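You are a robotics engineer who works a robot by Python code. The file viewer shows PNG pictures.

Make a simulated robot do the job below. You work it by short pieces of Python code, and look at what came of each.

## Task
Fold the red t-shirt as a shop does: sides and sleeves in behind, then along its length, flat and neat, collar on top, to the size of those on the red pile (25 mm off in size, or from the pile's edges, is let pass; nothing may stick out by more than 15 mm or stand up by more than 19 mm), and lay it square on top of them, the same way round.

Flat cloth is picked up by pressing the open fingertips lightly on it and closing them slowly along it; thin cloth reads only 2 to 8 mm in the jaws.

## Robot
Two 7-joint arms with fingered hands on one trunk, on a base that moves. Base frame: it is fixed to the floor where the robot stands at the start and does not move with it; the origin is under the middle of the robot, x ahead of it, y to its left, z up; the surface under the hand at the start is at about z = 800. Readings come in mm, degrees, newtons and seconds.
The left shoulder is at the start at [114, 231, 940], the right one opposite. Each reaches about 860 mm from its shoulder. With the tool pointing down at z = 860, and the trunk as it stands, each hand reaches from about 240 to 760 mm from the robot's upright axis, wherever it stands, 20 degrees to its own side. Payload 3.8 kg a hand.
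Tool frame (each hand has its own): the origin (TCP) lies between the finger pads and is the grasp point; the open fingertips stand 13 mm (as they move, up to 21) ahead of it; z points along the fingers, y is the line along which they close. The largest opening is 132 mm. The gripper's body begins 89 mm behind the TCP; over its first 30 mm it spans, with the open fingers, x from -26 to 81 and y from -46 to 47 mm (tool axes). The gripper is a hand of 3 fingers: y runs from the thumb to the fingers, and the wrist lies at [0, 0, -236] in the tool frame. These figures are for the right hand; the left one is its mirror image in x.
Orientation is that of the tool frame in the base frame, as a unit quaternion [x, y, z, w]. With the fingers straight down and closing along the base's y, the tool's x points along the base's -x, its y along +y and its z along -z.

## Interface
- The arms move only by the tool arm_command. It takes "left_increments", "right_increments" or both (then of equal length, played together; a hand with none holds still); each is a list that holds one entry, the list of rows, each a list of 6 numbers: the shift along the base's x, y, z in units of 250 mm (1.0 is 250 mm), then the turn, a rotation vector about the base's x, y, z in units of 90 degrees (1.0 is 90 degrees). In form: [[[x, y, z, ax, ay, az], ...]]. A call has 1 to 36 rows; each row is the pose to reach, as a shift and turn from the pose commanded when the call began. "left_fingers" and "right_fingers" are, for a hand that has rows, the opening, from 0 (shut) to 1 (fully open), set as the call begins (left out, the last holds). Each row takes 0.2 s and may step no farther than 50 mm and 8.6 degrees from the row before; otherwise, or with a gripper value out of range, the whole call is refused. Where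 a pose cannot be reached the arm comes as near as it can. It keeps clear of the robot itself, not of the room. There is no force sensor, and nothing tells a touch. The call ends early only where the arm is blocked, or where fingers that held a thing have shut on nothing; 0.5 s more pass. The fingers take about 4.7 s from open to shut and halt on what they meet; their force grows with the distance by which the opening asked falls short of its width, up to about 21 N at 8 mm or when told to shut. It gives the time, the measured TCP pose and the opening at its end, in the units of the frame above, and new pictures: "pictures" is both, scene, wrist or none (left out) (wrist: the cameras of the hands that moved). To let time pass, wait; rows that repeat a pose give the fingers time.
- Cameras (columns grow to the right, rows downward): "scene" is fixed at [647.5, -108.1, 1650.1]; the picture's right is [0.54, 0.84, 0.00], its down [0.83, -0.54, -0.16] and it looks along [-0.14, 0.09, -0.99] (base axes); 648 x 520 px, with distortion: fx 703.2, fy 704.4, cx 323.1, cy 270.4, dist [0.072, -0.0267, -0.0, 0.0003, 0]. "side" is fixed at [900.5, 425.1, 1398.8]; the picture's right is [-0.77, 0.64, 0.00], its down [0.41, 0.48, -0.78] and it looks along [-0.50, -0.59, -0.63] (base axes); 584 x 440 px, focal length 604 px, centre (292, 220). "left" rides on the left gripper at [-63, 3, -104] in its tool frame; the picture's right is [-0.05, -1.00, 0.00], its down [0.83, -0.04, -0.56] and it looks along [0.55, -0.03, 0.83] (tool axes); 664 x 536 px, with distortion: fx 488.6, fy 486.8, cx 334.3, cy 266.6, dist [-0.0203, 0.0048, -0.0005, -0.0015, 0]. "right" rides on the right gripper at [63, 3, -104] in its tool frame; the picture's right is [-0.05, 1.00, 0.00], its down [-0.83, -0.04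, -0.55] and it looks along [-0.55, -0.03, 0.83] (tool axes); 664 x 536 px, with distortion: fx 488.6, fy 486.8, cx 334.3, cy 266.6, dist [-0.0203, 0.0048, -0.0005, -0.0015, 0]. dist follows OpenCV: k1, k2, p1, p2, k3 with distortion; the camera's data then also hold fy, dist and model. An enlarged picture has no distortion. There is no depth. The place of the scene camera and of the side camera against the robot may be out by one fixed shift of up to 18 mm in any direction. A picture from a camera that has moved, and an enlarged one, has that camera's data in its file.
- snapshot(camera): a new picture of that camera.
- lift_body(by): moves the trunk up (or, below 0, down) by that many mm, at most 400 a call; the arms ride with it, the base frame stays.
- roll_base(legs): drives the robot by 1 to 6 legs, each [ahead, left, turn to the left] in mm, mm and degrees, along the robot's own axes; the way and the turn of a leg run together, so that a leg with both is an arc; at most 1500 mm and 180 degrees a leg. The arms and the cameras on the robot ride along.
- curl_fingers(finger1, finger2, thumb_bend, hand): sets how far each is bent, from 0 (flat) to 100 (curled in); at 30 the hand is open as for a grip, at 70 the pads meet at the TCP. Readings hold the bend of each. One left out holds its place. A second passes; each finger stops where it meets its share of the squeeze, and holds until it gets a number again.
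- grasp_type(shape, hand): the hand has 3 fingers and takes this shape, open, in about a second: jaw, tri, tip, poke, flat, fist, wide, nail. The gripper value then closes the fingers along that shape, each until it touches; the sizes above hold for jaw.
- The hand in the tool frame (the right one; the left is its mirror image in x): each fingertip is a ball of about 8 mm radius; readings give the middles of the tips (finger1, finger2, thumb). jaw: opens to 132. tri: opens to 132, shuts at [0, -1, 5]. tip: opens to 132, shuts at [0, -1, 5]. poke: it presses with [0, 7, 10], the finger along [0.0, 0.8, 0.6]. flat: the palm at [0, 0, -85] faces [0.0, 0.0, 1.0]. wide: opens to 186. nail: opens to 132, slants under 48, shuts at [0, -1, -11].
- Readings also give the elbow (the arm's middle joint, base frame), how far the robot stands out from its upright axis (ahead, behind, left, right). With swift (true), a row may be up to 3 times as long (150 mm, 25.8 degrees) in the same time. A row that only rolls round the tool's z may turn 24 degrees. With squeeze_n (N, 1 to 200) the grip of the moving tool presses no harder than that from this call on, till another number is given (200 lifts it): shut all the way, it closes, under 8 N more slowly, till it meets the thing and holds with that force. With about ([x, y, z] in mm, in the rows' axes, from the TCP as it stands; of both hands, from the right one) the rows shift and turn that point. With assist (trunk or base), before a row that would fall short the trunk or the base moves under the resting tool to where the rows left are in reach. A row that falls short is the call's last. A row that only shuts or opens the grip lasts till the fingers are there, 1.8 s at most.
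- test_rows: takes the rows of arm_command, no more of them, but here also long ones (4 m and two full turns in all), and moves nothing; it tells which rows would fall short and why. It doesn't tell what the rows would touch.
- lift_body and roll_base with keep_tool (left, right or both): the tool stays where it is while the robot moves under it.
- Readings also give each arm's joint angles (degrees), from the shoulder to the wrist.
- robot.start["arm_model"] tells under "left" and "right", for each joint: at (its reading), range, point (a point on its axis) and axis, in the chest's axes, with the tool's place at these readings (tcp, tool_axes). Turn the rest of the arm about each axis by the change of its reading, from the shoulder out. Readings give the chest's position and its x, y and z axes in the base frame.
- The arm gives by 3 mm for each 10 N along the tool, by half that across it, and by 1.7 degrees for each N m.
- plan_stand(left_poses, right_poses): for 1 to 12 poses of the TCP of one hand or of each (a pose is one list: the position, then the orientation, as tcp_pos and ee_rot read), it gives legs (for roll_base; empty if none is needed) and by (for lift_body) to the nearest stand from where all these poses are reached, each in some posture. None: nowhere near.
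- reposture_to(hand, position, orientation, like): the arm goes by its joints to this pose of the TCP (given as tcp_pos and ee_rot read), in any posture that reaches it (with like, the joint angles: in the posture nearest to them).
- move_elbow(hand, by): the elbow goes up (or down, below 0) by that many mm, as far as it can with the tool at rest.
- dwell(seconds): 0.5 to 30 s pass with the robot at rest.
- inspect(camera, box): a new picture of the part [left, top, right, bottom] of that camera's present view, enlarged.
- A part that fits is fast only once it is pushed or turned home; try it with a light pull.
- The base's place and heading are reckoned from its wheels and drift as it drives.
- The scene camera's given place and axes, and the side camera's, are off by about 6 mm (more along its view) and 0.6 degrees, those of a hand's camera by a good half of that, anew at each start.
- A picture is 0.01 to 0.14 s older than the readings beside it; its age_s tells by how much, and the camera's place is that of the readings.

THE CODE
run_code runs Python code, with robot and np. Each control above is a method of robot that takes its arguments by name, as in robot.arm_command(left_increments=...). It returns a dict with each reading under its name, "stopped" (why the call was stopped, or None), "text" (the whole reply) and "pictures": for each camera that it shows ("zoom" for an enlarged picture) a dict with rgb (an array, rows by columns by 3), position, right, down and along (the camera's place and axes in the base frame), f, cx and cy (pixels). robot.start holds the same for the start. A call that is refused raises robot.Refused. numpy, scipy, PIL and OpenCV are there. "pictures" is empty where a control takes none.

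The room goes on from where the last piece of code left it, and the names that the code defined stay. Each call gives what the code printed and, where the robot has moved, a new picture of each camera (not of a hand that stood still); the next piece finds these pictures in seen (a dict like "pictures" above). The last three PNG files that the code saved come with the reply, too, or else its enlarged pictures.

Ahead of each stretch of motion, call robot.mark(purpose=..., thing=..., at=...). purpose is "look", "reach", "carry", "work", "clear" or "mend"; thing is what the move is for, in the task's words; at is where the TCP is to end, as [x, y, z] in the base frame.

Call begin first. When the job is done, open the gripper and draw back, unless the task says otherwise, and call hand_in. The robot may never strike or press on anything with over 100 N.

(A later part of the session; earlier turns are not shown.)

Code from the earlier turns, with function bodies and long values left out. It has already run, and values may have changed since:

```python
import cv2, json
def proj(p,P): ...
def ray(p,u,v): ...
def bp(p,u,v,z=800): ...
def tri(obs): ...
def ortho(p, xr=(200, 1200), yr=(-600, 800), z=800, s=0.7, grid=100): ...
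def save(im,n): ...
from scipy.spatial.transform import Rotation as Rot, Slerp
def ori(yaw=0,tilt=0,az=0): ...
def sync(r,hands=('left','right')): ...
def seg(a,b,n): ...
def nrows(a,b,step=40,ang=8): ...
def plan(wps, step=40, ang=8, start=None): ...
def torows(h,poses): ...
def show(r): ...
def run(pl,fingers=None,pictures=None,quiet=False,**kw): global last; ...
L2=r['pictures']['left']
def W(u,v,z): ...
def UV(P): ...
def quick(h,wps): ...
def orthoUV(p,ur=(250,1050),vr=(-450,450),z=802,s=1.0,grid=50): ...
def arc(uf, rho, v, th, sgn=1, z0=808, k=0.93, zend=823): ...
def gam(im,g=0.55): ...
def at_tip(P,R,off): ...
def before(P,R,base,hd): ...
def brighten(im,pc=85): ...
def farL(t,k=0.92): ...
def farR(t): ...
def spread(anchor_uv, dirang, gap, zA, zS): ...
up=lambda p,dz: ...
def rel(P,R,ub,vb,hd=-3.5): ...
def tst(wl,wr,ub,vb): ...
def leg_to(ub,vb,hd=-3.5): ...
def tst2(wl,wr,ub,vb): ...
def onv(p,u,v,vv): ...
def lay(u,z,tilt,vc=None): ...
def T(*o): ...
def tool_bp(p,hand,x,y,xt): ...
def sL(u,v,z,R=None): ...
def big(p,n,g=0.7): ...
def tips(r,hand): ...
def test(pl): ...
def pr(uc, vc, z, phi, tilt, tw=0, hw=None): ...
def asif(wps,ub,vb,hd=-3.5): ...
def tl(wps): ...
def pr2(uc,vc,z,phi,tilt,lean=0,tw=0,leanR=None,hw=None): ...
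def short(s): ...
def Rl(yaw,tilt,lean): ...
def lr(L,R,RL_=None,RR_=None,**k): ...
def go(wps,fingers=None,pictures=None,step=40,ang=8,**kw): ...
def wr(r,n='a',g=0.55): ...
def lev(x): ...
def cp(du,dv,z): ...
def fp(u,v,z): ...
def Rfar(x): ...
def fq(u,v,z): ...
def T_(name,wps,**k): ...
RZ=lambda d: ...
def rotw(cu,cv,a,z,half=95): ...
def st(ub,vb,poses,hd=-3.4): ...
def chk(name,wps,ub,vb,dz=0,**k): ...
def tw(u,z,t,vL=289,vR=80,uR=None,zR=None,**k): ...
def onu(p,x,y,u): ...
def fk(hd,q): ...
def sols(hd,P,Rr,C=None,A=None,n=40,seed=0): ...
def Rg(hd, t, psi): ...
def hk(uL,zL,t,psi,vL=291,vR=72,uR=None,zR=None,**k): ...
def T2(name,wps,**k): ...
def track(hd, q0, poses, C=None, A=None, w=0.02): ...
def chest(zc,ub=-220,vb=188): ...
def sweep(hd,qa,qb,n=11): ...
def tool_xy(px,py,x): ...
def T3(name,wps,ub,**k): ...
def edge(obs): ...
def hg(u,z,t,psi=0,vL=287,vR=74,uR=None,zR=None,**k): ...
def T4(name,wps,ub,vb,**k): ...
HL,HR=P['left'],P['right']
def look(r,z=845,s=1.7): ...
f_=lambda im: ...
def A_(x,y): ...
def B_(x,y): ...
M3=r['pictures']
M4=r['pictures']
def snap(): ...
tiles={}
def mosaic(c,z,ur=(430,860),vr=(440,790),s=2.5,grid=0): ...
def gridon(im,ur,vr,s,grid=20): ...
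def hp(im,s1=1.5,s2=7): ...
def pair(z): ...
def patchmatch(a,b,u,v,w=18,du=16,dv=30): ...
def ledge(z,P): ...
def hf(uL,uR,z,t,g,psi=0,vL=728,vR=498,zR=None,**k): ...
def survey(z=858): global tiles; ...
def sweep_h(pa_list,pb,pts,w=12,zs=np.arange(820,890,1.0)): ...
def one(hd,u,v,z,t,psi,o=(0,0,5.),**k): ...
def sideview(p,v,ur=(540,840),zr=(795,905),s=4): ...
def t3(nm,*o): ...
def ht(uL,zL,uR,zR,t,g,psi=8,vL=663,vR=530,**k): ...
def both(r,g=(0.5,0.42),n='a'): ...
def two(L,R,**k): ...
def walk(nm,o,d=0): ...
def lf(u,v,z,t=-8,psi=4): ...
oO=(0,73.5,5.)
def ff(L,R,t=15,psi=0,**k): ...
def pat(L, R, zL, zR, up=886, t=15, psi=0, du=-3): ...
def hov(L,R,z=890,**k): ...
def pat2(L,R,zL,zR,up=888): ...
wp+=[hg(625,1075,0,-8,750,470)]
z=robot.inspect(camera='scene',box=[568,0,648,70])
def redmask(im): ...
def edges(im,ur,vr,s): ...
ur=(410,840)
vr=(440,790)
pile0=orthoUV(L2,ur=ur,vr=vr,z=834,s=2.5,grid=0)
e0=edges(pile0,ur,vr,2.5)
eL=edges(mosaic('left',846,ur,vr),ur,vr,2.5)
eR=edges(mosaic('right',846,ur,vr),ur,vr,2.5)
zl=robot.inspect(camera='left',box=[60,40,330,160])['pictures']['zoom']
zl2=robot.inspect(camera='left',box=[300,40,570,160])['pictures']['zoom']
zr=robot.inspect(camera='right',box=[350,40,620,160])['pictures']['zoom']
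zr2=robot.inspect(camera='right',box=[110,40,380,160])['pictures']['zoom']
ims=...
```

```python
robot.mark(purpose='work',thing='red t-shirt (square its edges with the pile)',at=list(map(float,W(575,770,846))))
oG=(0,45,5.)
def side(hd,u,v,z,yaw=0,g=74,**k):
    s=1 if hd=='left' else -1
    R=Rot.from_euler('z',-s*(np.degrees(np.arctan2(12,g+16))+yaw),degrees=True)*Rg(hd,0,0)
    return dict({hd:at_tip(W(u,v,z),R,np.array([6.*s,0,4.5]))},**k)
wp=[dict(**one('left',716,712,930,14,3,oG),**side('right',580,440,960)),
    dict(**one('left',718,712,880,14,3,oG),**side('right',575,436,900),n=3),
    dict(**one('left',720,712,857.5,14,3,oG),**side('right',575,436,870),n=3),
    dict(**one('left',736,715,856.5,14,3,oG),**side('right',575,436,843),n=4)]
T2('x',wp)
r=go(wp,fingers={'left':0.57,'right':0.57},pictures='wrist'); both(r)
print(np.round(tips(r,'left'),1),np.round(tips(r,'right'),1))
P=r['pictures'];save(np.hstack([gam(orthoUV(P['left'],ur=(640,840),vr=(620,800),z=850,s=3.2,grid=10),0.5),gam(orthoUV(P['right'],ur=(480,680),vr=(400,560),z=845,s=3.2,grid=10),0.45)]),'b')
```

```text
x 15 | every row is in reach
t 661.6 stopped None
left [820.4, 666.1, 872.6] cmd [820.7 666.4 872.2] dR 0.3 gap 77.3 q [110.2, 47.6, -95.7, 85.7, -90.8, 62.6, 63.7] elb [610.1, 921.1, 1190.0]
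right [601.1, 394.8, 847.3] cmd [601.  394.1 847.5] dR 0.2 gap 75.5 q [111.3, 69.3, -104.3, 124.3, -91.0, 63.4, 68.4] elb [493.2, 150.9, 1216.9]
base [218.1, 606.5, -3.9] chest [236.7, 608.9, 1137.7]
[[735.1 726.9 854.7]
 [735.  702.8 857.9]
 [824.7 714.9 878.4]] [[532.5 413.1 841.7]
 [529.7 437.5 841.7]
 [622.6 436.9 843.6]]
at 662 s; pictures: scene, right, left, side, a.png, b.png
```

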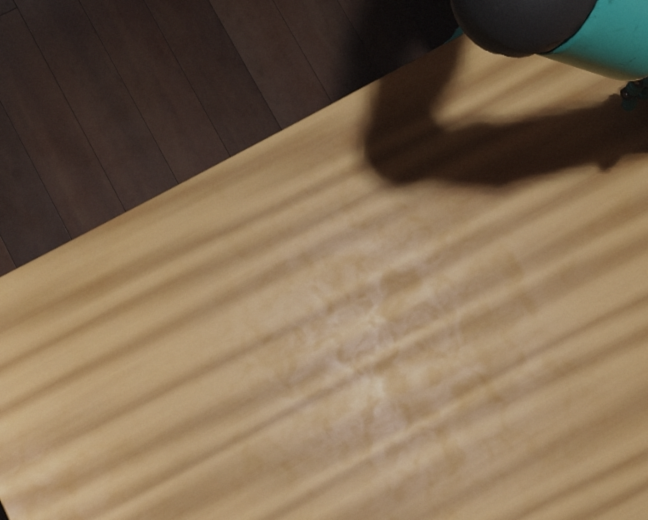

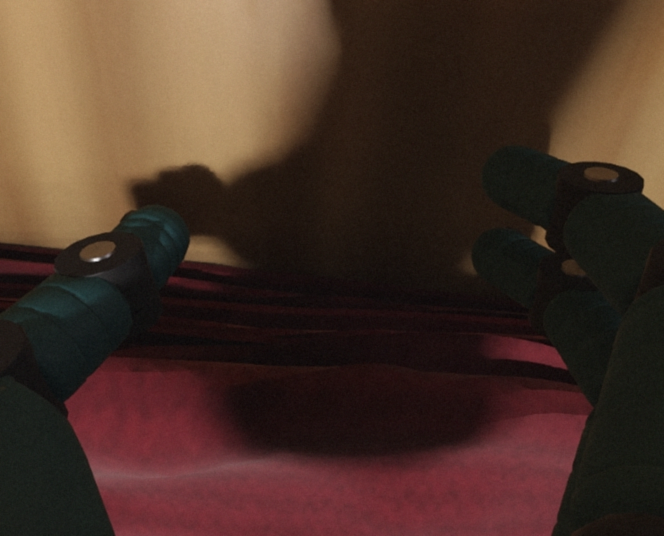

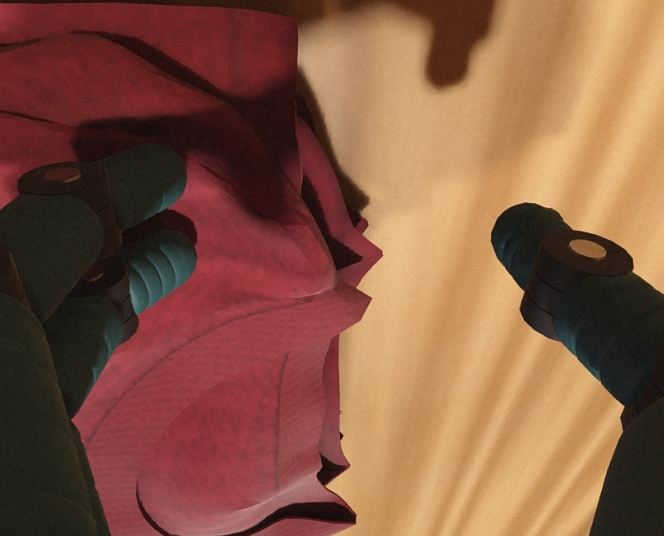

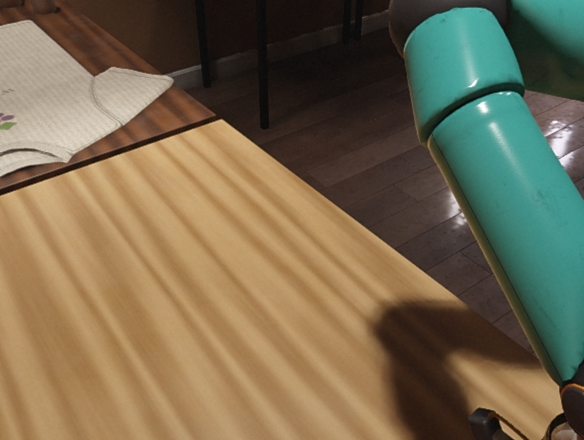

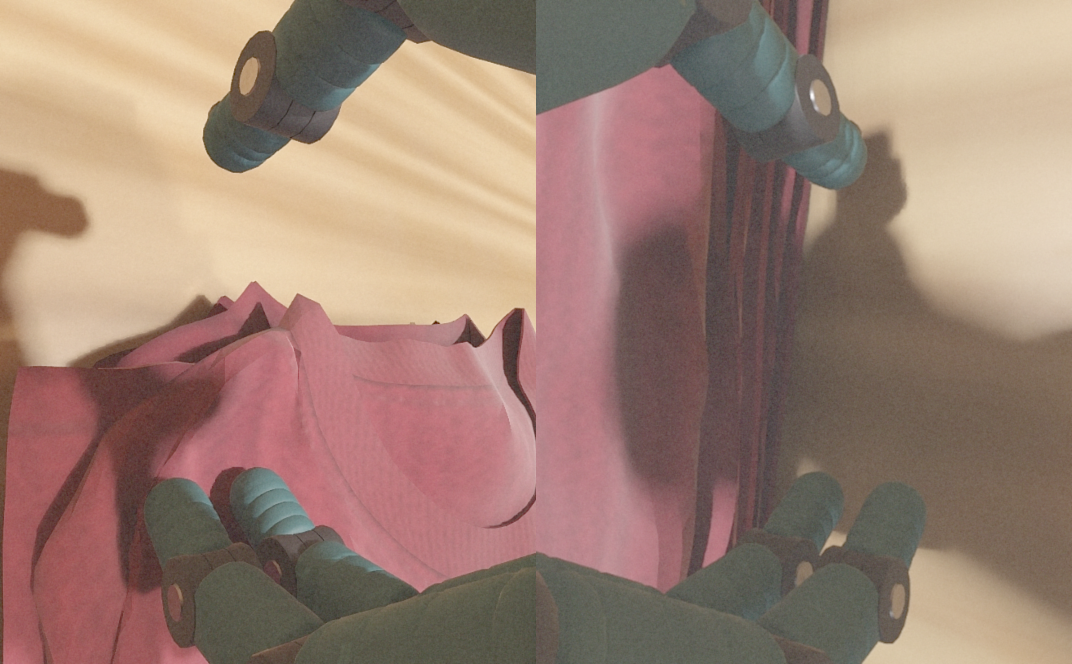

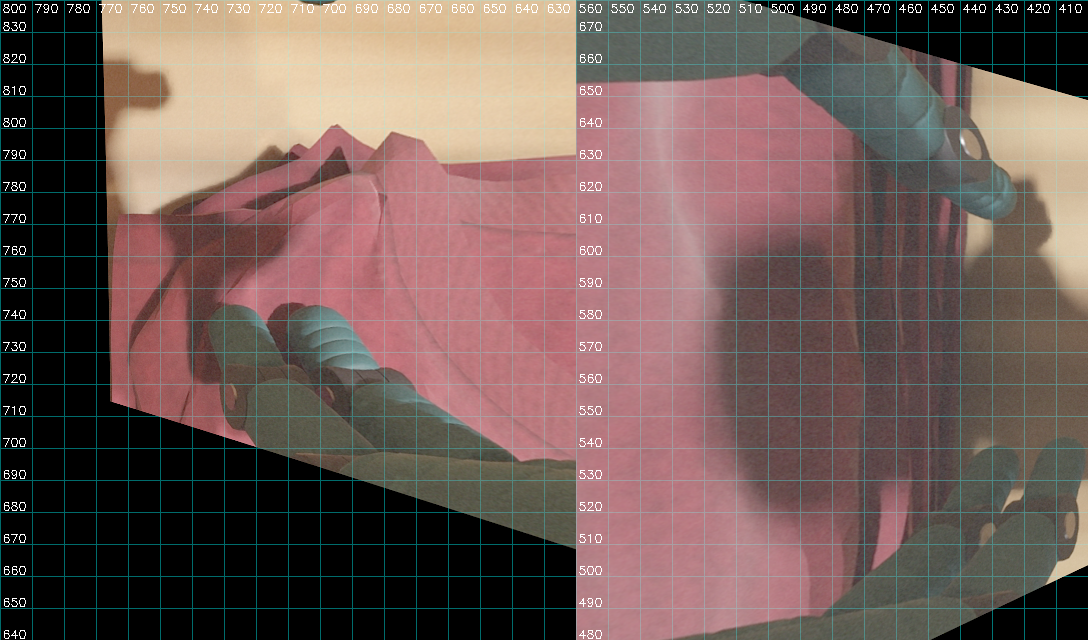

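```python
wp=[one('left',736,715,885,14,3,oG,n=2),side('left',640,788,885),side('left',590,784,843,n=3),
    dict(**side('left',590,772,842),**side('right',570,447,842),n=2),dict(**side('left',590,761,842),**side('right',570,458,842),n=3)]
r=go(wp,pictures='wrist'); both(r,(0.5,0.45))
print(np.round(tips(r,'left'),1),np.round(tips(r,'right'),1))
def sides(r,uL,uR):
    P=r['pictures'];save(np.hstack([gam(orthoUV(P['left'],ur=(uL-100,uL+100),vr=(660,820),z=845,s=3.2,grid=10),0.5),gam(orthoUV(P['right'],ur=(uR-100,uR+100),vr=(400,560),z=845,s=3.2,grid=10),0.45)]),'b')
sides(r,590,570)
```

```text
t 664.9 stopped None
left [637.1, 728.8, 847.0] cmd [636.5 729.4 846.5] dR 0.2 gap 75.8 q [109.5, 62.4, -99.0, 120.3, -90.4, 66.6, 73.0] elb [578.1, 995.9, 1202.1]
right [597.9, 417.3, 846.8] cmd [597.3 416.4 846.5] dR 0.3 gap 75.5 q [111.8, 66.0, -103.2, 124.8, -91.4, 64.1, 72.5] elb [506.9, 163.9, 1213.9]
base [218.1, 606.6, -3.9] chest [237.7, 608.7, 1136.1]
[[548.4 783.7 842.2]
 [544.8 760.5 842.3]
 [637.6 760.5 841.6]] [[527.9 435.3 841. ]
 [525.1 459.7 841.1]
 [618.  459.2 843.2]]
at 665 s; pictures: scene, right, left, side, a.png, b.png
```

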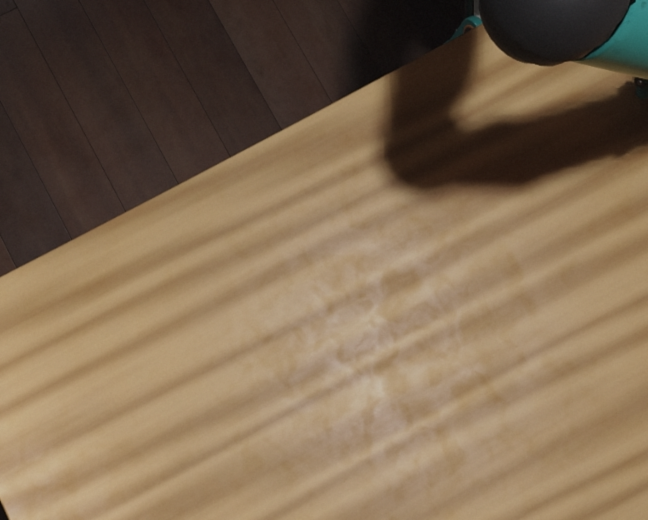

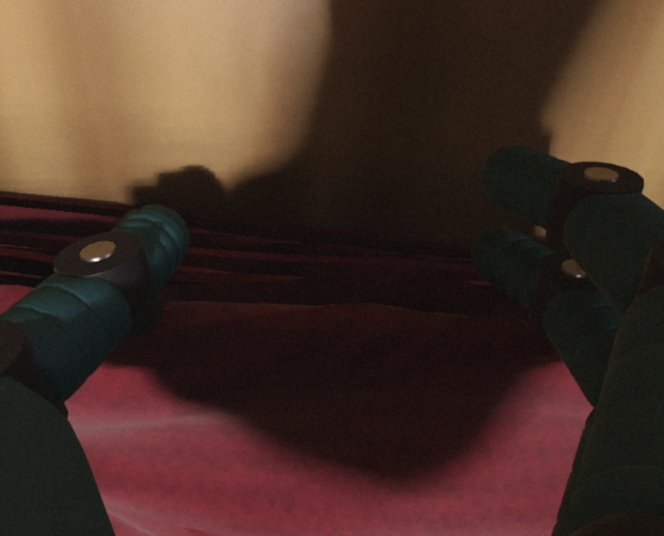

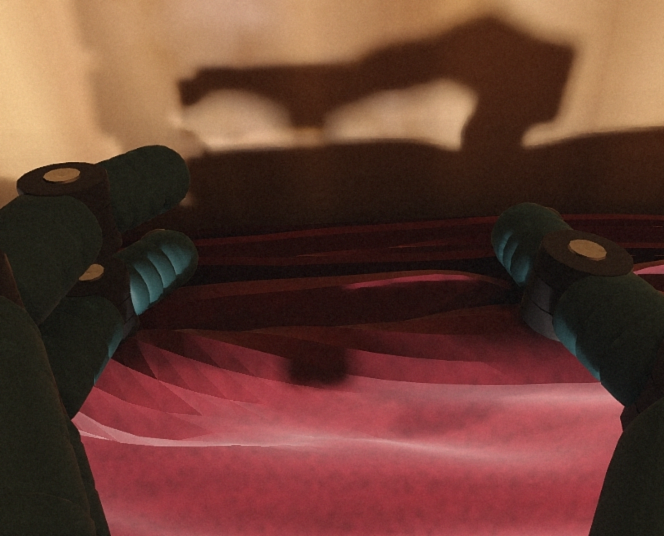

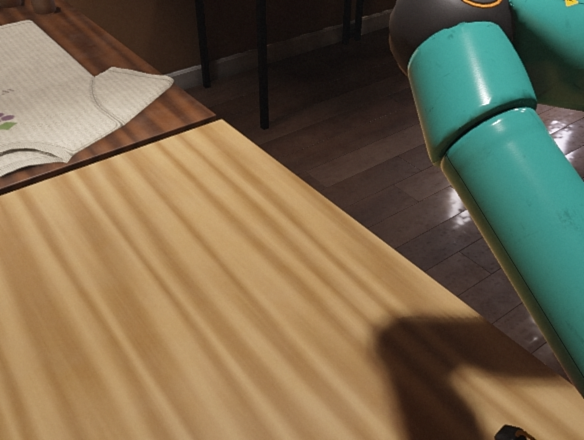

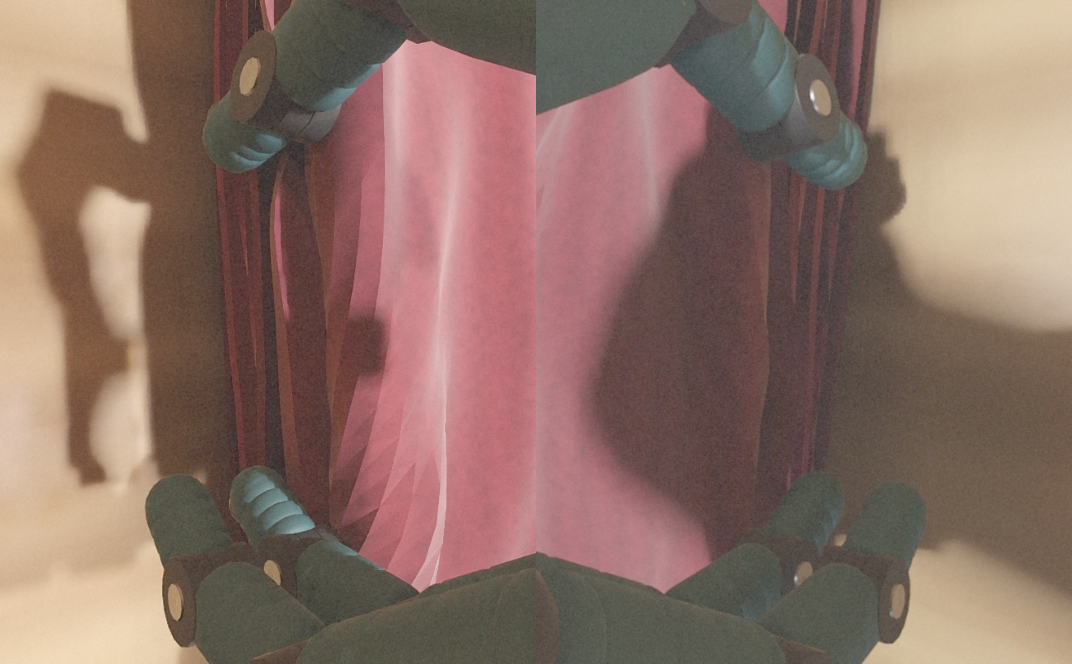

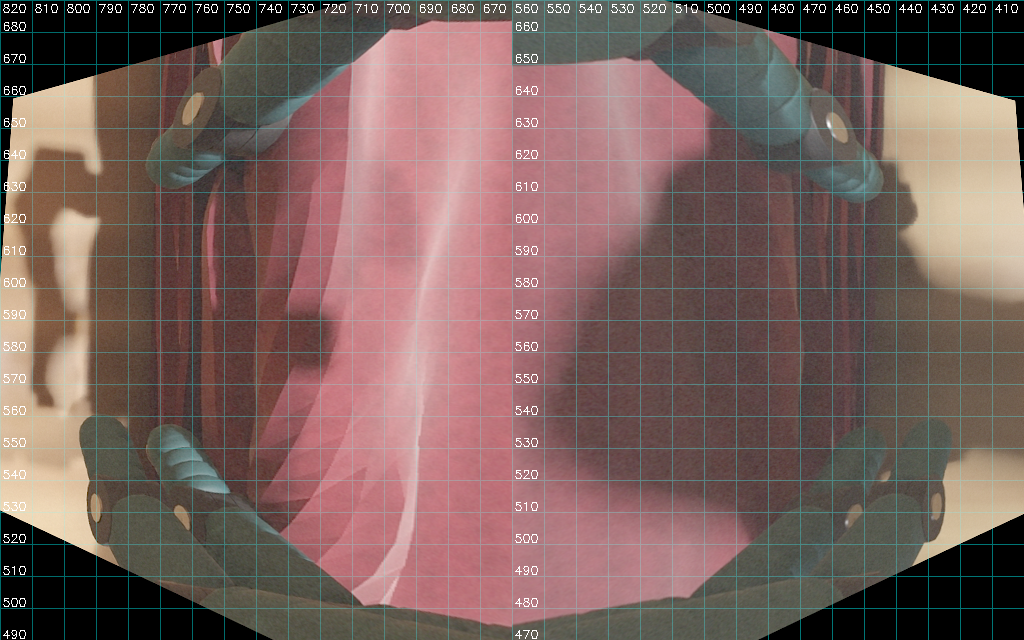

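```python
wp=[dict(**side('left',590,778,843),**side('right',570,443,843),n=2),dict(**side('left',714,779,842,4),**side('right',612,444,843),n=4),
    dict(**side('left',714,768,841,5),**side('right',612,450,842),n=1),dict(**side('left',714,756,841,5.5),**side('right',612,459,842),n=3),dict(**side('left',714,756,841,5.5),**side('right',612,459,842),n=1),
    dict(**side('left',714,778,845,4),**side('right',612,443,846),n=2),dict(**side('left',705,778,900,2),**side('right',612,443,900),n=2)]
r=go(wp)
robot.mark(purpose='clear',thing='red t-shirt',at=list(map(float,W(625,750,1075))))
r=go([hg(625,1075,0,-8,750,470)],fingers={'left':1,'right':1},pictures='wrist')
survey(858)
eL=edges(mosaic('left',846,ur,vr),ur,vr,2.5); eR=edges(mosaic('right',846,ur,vr),ur,vr,2.5)
print([(u,int(round(eL[u][0])),int(round(eR[u][1]))) for u in eL])
z=robot.inspect(camera='scene',box=[568,0,648,70]); save(gam(z['pictures']['zoom']['rgb'],0.6),'c')
```

```text
t 668.3 stopped None
left [752.5, 738.9, 904.6] cmd [752.5 739.4 904.5] dR 0.3 gap 75.8 q [111.4, 59.1, -93.7, 94.6, -78.3, 74.6, 47.3] elb [584.9, 977.1, 1213.0]
right [638.0, 399.6, 904.0] cmd [638.3 398.8 904.5] dR 0.3 gap 75.5 q [116.0, 69.0, -99.5, 117.3, -81.0, 69.7, 60.7] elb [492.0, 158.1, 1239.0]
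base [218.1, 606.6, -3.9] chest [236.7, 608.9, 1138.0]
t 669.9 stopped None
left [669.4, 709.0, 1079.8] cmd [ 669.6  709.8 1080. ] dR 0.2 gap 131.7 q [132.9, 59.4, -89.2, 102.8, -64.3, 95.2, 69.8] elb [556.1, 954.0, 1312.9]
right [652.3, 432.3, 1078.9] cmd [ 652.6  431.7 1080. ] dR 0.2 gap 131.7 q [135.5, 61.8, -93.8, 103.6, -63.3, 92.9, 65.7] elb [493.1, 213.2, 1320.9]
base [218.1, 606.5, -3.9] chest [237.1, 608.7, 1138.0]
[ 622.6  796.8 1190.3] [ 621.5  422.2 1189. ]
[(470, 756, 466), (490, 749, 462), (510, 757, 458), (530, 758, 459), (550, 759, 459), (570, 762, 461), (590, 763, 462), (610, 764, 463), (630, 763, 462), (650, 762, 462), (670, 761, 461), (690, 761, 460), (710, 760, 459), (730, 760, 458), (750, 757, 461), (770, 750, 485)]
at 670 s; pictures: scene, right, left, side, a.png, b.png, c.png
```

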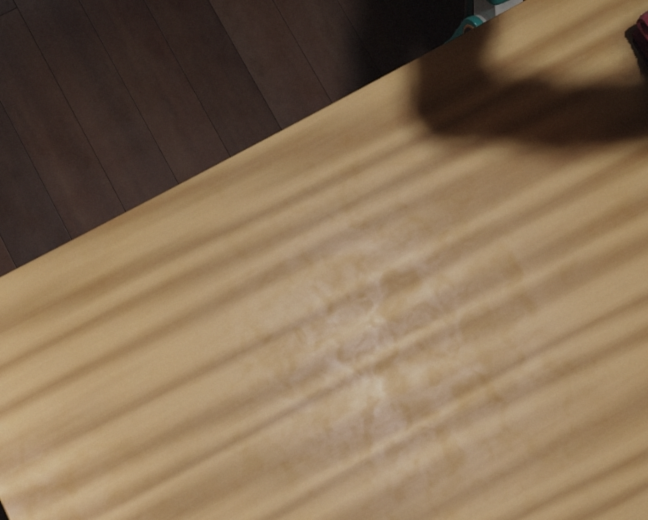

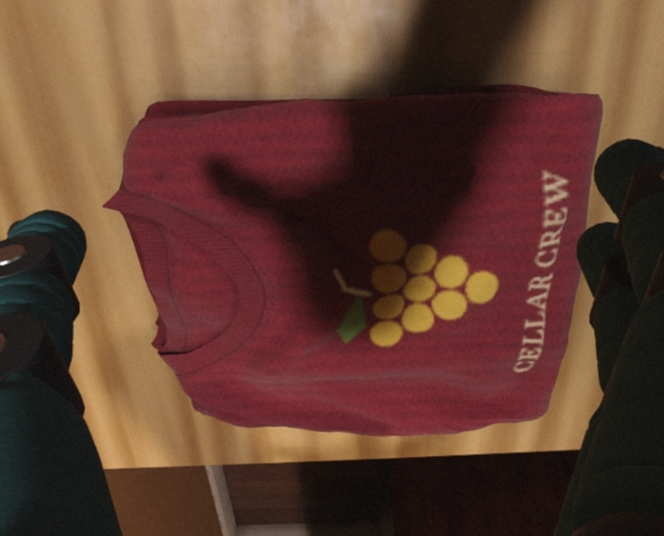

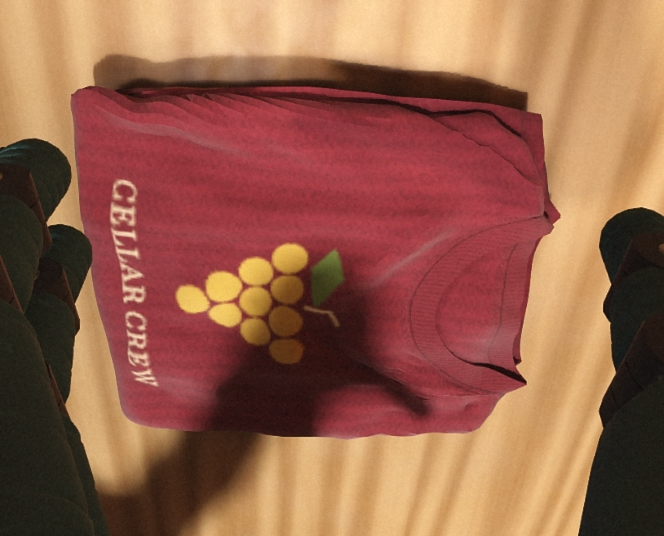

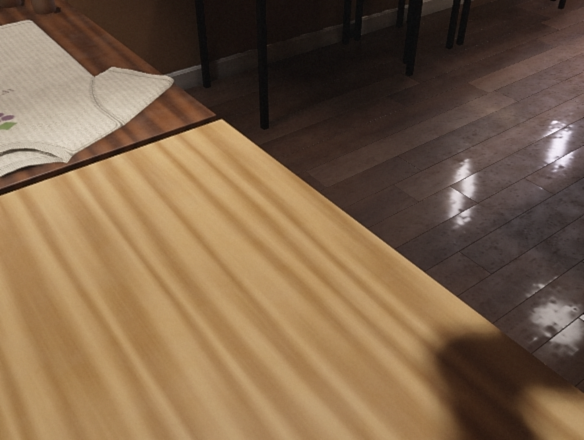

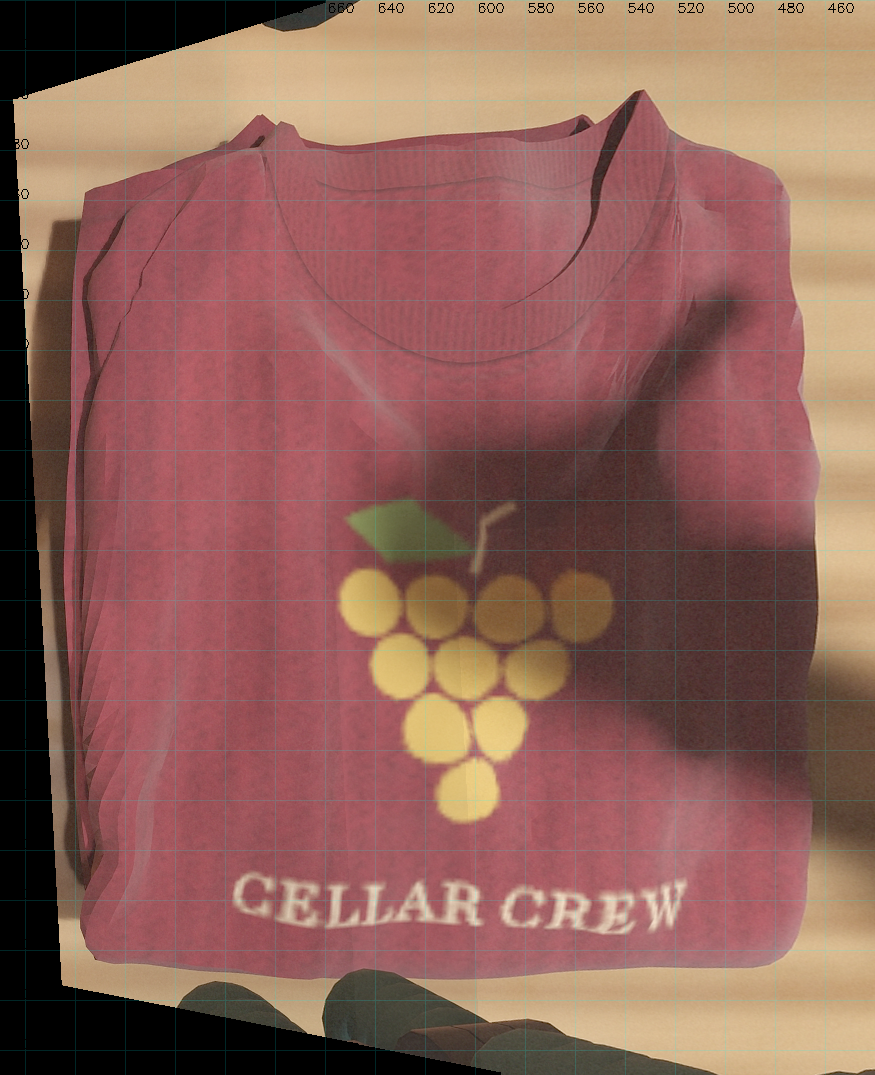

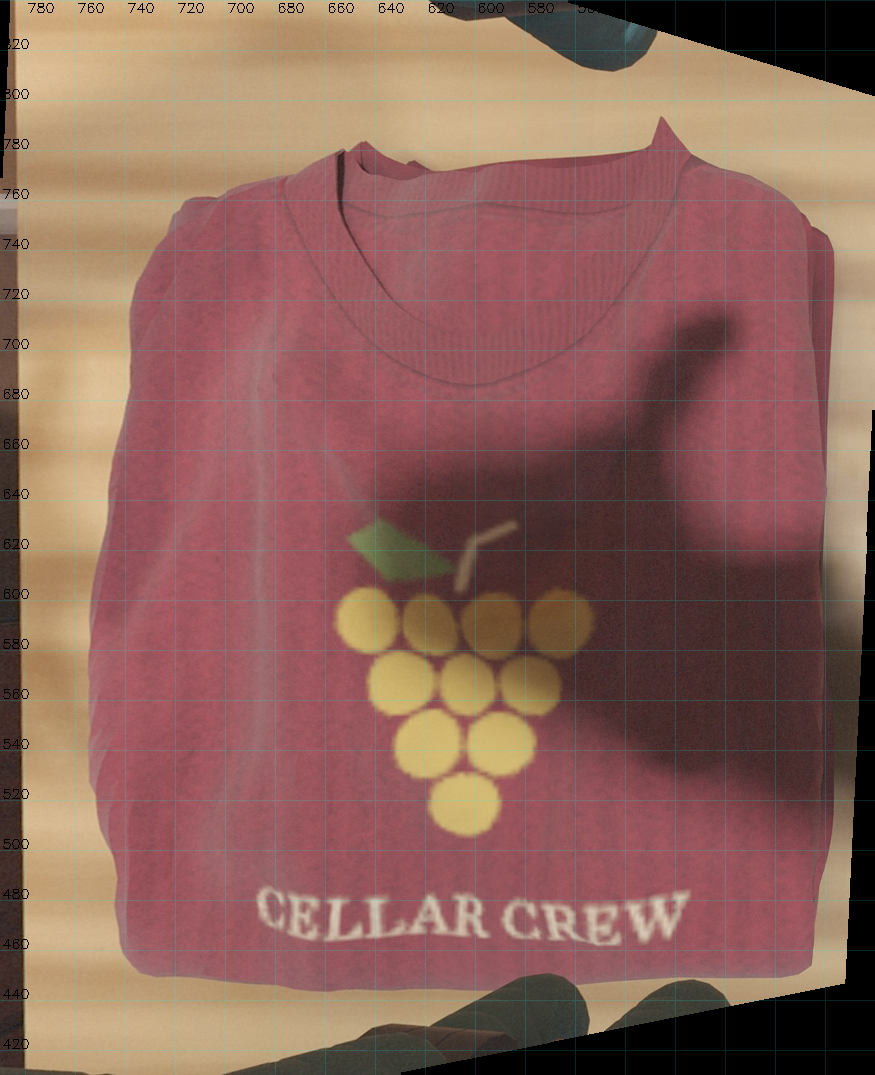

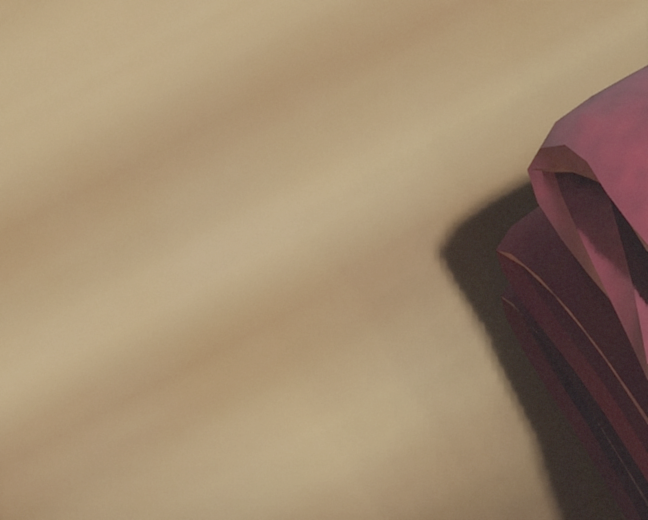

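```python
tilesD=tiles
robot.mark(purpose='look',thing='red t-shirt (how high it stands)',at=list(map(float,W(620,265,850))))
wp=[one('right',622,360,960,0,20),one('right',620,265,848,0,45)]
r=go(wp,pictures='wrist')
PS2=r['pictures']['right']; print(UV(PS2['position']))
zA=robot.inspect(camera='right',box=[70,150,350,376])['pictures']['zoom']; zB=robot.inspect(camera='right',box=[320,150,600,376])['pictures']['zoom']
def sv(v): 
    a_=sideview(zA,v,ur=(420,830),s=3.2); b_=sideview(zB,v,ur=(420,830),s=3.2); m=int((620-420)*3.2); return np.hstack([b_[:,:m],a_[:,m:]])
save(np.vstack([sv(466),sv(735)]),'a')
```

```text
t 672.4 stopped None
left [669.3, 709.6, 1080.3] cmd [ 669.6  709.8 1080. ] dR 0.1 gap 131.7 q [133.1, 59.4, -89.1, 102.6, -64.2, 95.3, 69.7] elb [557.0, 954.0, 1312.2]
right [635.0, 224.1, 851.1] cmd [634.8 223.1 851.5] dR 0.4 gap 131.7 q [84.9, 92.5, -97.7, 87.0, -23.2, 61.0, -21.0] elb [371.1, 66.3, 1178.8]
base [218.1, 606.6, -3.9] chest [237.2, 609.2, 1137.1]
[616.2 143.8 879.1]
at 672 s; pictures: scene, right, side, a.png
```

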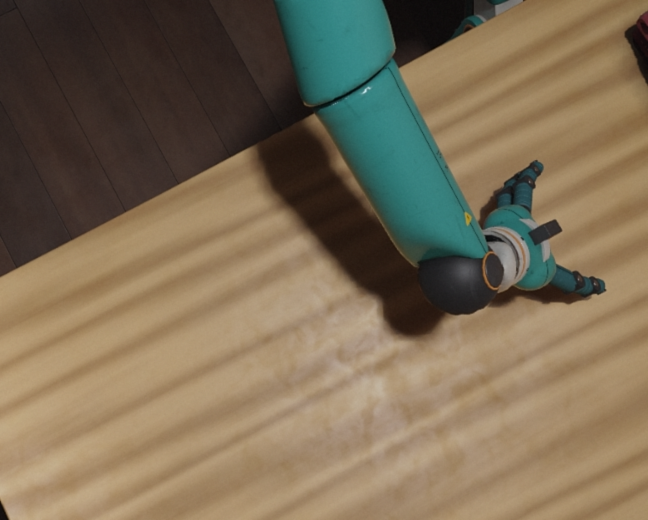

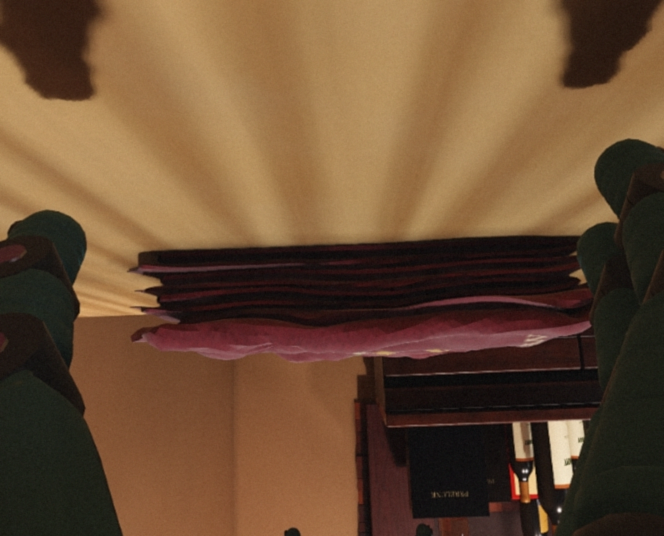

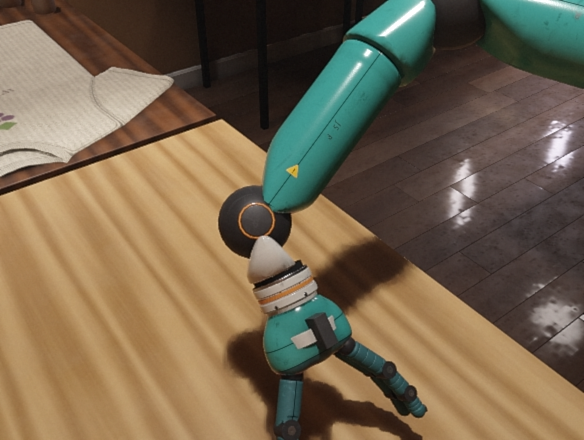

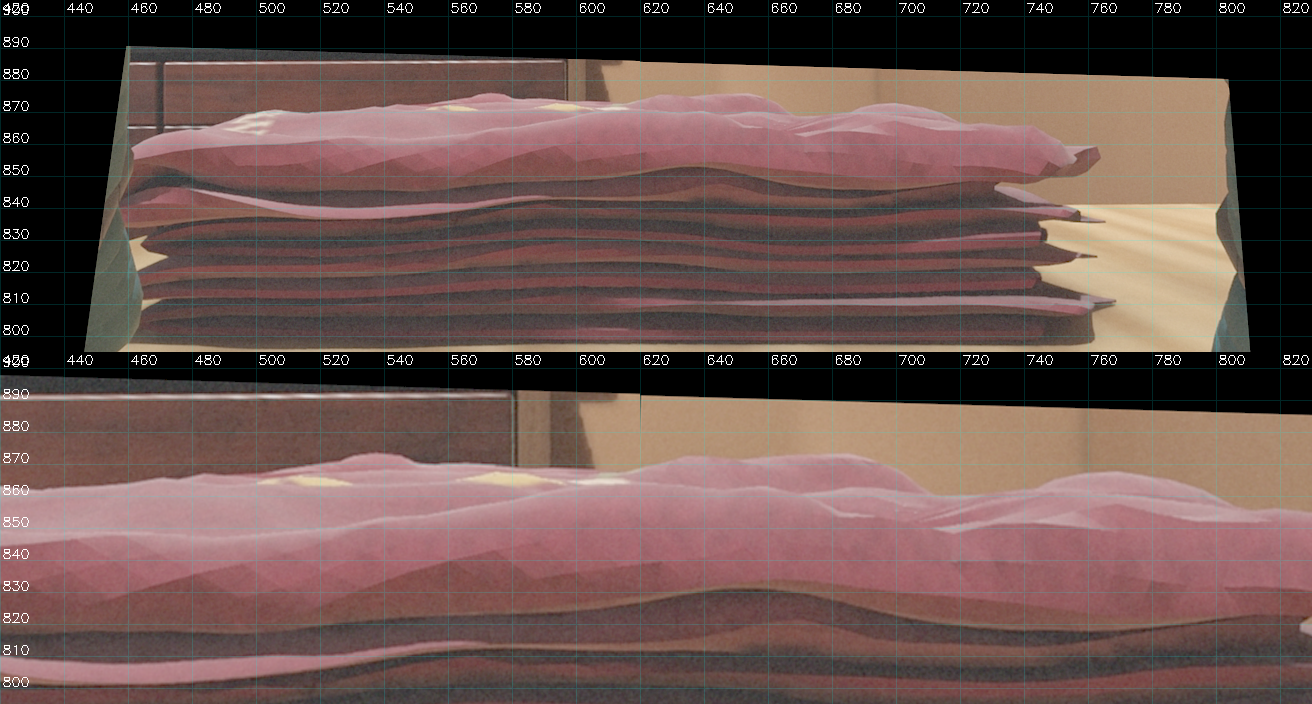

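```python
zs=[robot.inspect(camera='right',box=b)['pictures']['zoom'] for b in ([125,300,265,400],[255,300,395,400],[370,300,510,400])]
ims=[gam(np.rot90(z_['rgb'],2),0.5)[130:420] for z_ in zs[::-1]]
save(cv2.resize(np.vstack(ims),None,fx=1.5,fy=1.3,interpolation=cv2.INTER_CUBIC),'a')
A=mosaic('left',865,(430,830),(440,790),2.2).astype(np.float32).sum(2);B=mosaic('right',865,(430,830),(440,790),2.2).astype(np.float32).sum(2)
def enh(g):
    g=cv2.GaussianBlur(np.log(g+20),(0,0),2.0); g=g-cv2.GaussianBlur(g,(0,0),30); return gridon(np.repeat(np.clip(128+g*700,0,255).astype(np.uint8)[...,None],3,2),(430,830),(440,790),2.2)
save(np.hstack([enh(A),enh(B)]),'b')
```

```text
at 672 s; pictures: a.png, b.png
```

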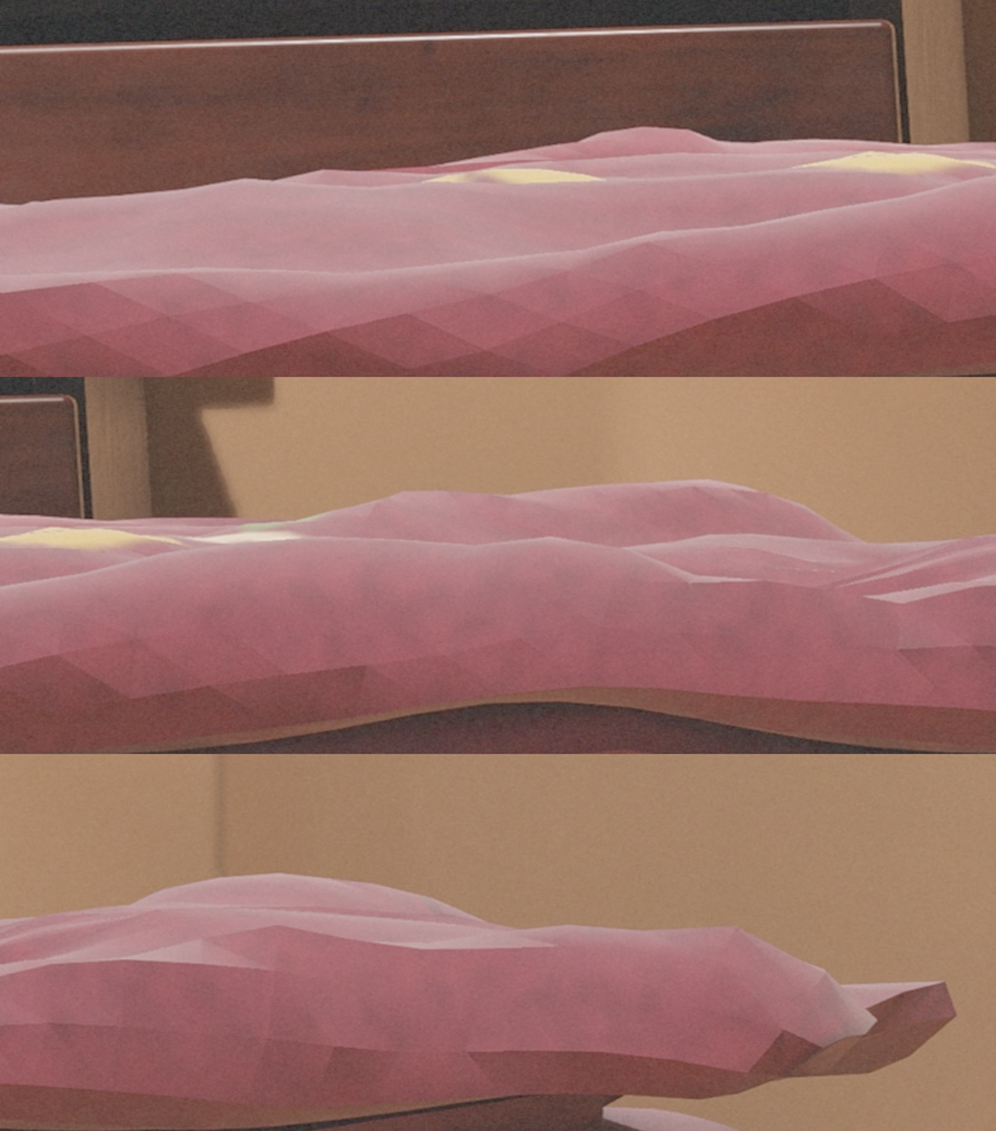

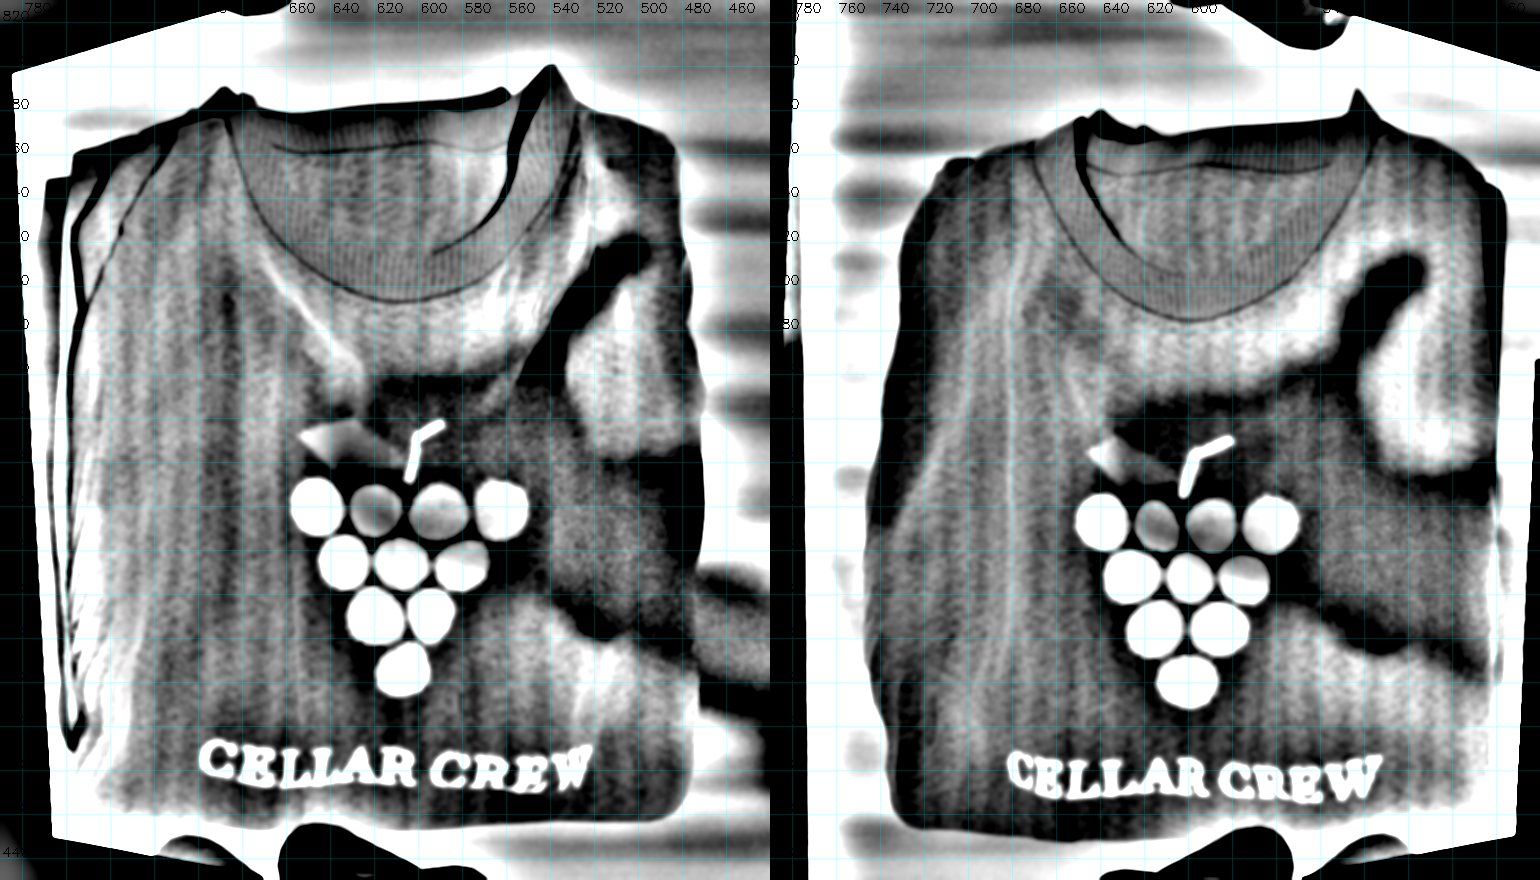

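```python
robot.mark(purpose='work',thing='red t-shirt (pat it flat)',at=list(map(float,W(610,728,882))))
def lpat(u_,v_,z_,dv=0): return [one('left',u_,v_,890,15,0,oO),one('left',u_,v_+dv*0.3,872,15,0,oO,n=1),one('left',u_,v_+dv,z_,15,0,oO,n=2),one('left',u_,v_+dv,z_,15,0,oO,n=1),one('left',u_,v_+dv,890,15,0,oO,n=2)]
wp=lpat(540,732,858,-3)+lpat(655,660,859)+lpat(728,575,856)+[one('left',660,660,960,10,0,oO)]
T2('x',wp)
r=go(wp)
def sidecheck():
    global zA,zB
    zA=robot.inspect(camera='right',box=[70,170,350,396])['pictures']['zoom']; zB=robot.inspect(camera='right',box=[320,170,600,396])['pictures']['zoom']
    save(np.vstack([sv(466),sv(680)]),'a')
sidecheck()
```

```text
x 34 | every row is in reach
t 679.6 stopped None
left [770.2, 613.8, 977.5] cmd [770.4 614.1 977.7] dR 0.4 gap 131.7 q [121.9, 44.5, -91.0, 88.2, -80.9, 76.8, 68.9] elb [603.9, 886.9, 1248.0]
right [634.8, 223.7, 850.9] cmd [634.8 223.1 851.5] dR 0.4 gap 131.7 q [85.0, 92.7, -97.7, 87.1, -23.3, 61.0, -20.8] elb [371.1, 66.3, 1178.8]
base [218.1, 606.6, -3.9] chest [237.6, 608.9, 1136.6]
at 680 s; pictures: scene, left, side, a.png
```

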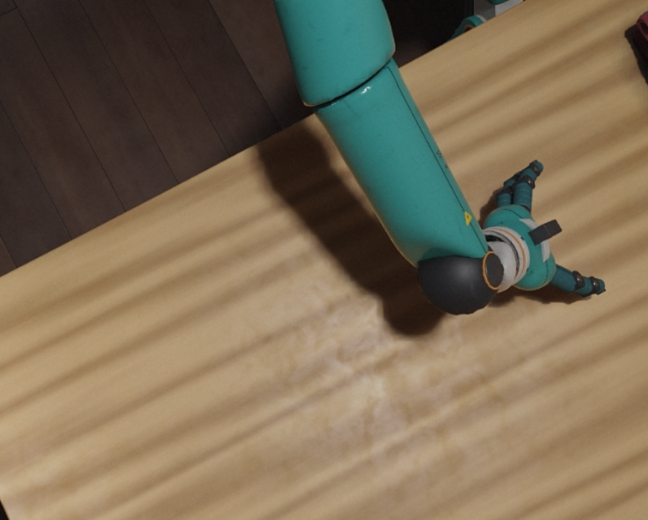

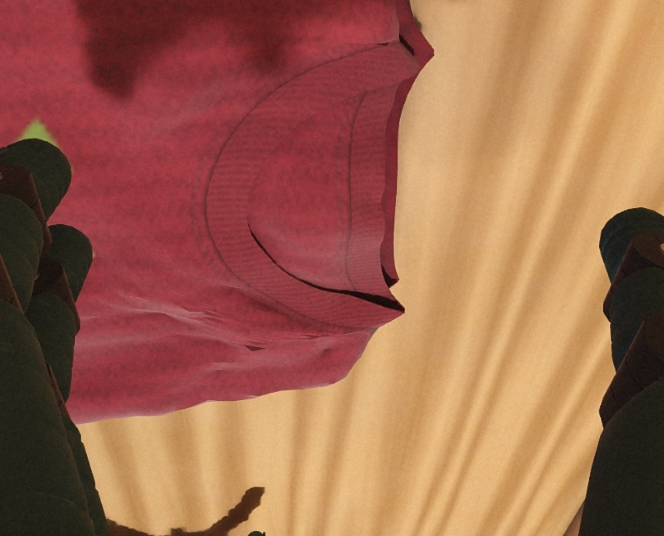

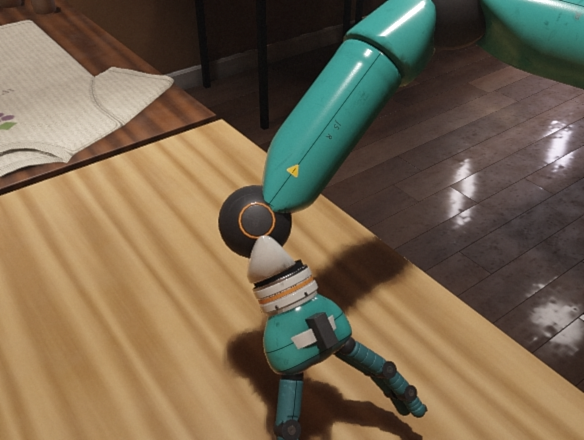

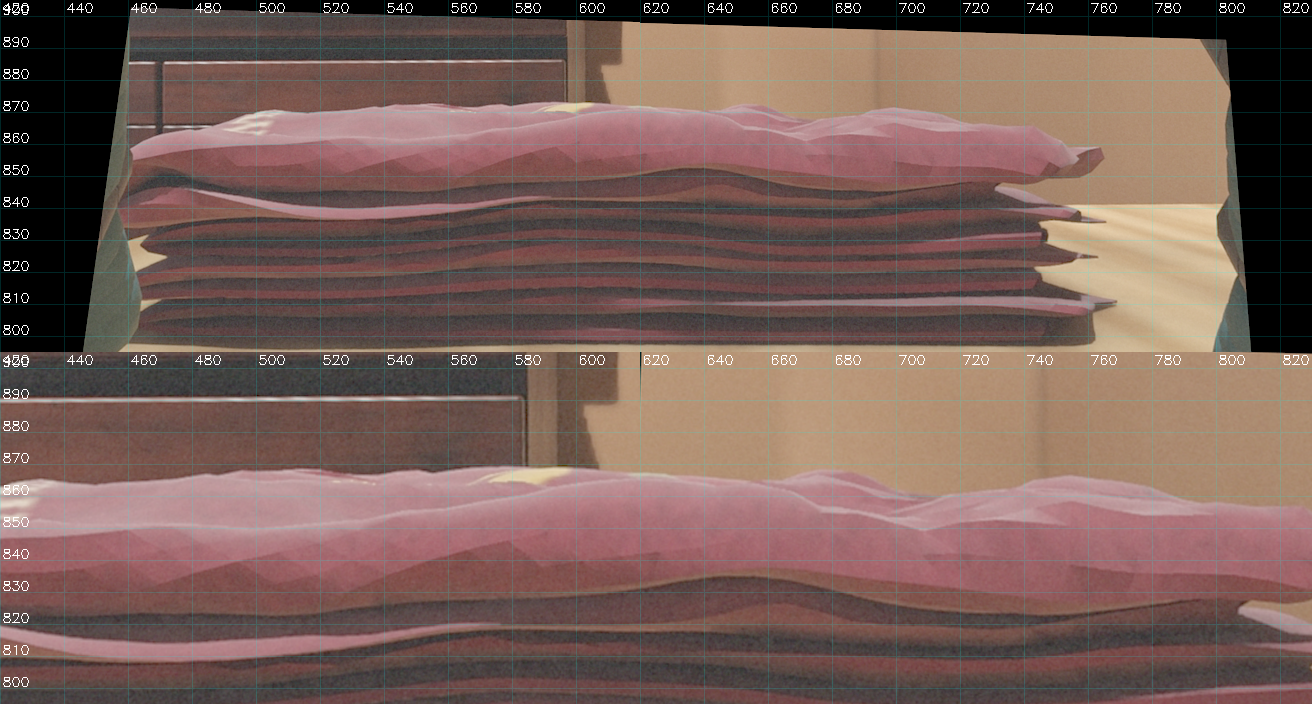

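```python
robot.mark(purpose='clear',thing='red t-shirt',at=list(map(float,W(625,750,1075))))
r=go([dict(**one('left',680,700,1030,4,-4),**one('right',622,340,980,0,20)),hg(625,1075,0,-8,750,470)],fingers={'left':1,'right':1},pictures='both')
survey(858)
eL=edges(mosaic('left',846,ur,vr),ur,vr,2.5); eR=edges(mosaic('right',846,ur,vr),ur,vr,2.5)
print([(u,int(round(eL[u][0])),int(round(eR[u][1]))) for u in eL])
z=robot.inspect(camera='scene',box=[568,0,648,70]); save(gam(z['pictures']['zoom']['rgb'],0.6),'c')
Z=z['pictures']['zoom']; print(UV(bp(Z,528,170,848)).round(1),UV(bp(Z,499,252,826)).round(1))
```

```text
t 682.4 stopped None
left [669.9, 709.7, 1080.2] cmd [ 669.6  709.8 1080. ] dR 0.3 gap 131.7 q [131.4, 59.4, -86.8, 102.7, -65.2, 96.7, 69.9] elb [560.0, 954.9, 1306.0]
right [652.1, 432.2, 1079.8] cmd [ 652.6  431.7 1080. ] dR 0.3 gap 131.7 q [135.1, 62.0, -92.7, 103.8, -63.8, 93.5, 66.3] elb [494.0, 212.0, 1318.1]
base [218.1, 606.6, -3.9] chest [237.4, 608.6, 1137.1]
[ 623.4  797.4 1190.8] [ 620.8  422.2 1189.8]
[(470, 756, 465), (490, 752, 462), (510, 758, 458), (530, 761, 458), (550, 761, 458), (570, 762, 461), (590, 763, 462), (610, 764, 463), (630, 763, 462), (650, 763, 461), (670, 762, 461), (690, 762, 460), (710, 761, 459), (730, 760, 458), (750, 758, 461), (770, 751, 485)]
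[459. 473. 848.] [463.6 475.5 826. ]
at 682 s; pictures: scene, right, left, side, a.png, b.png, c.png
```

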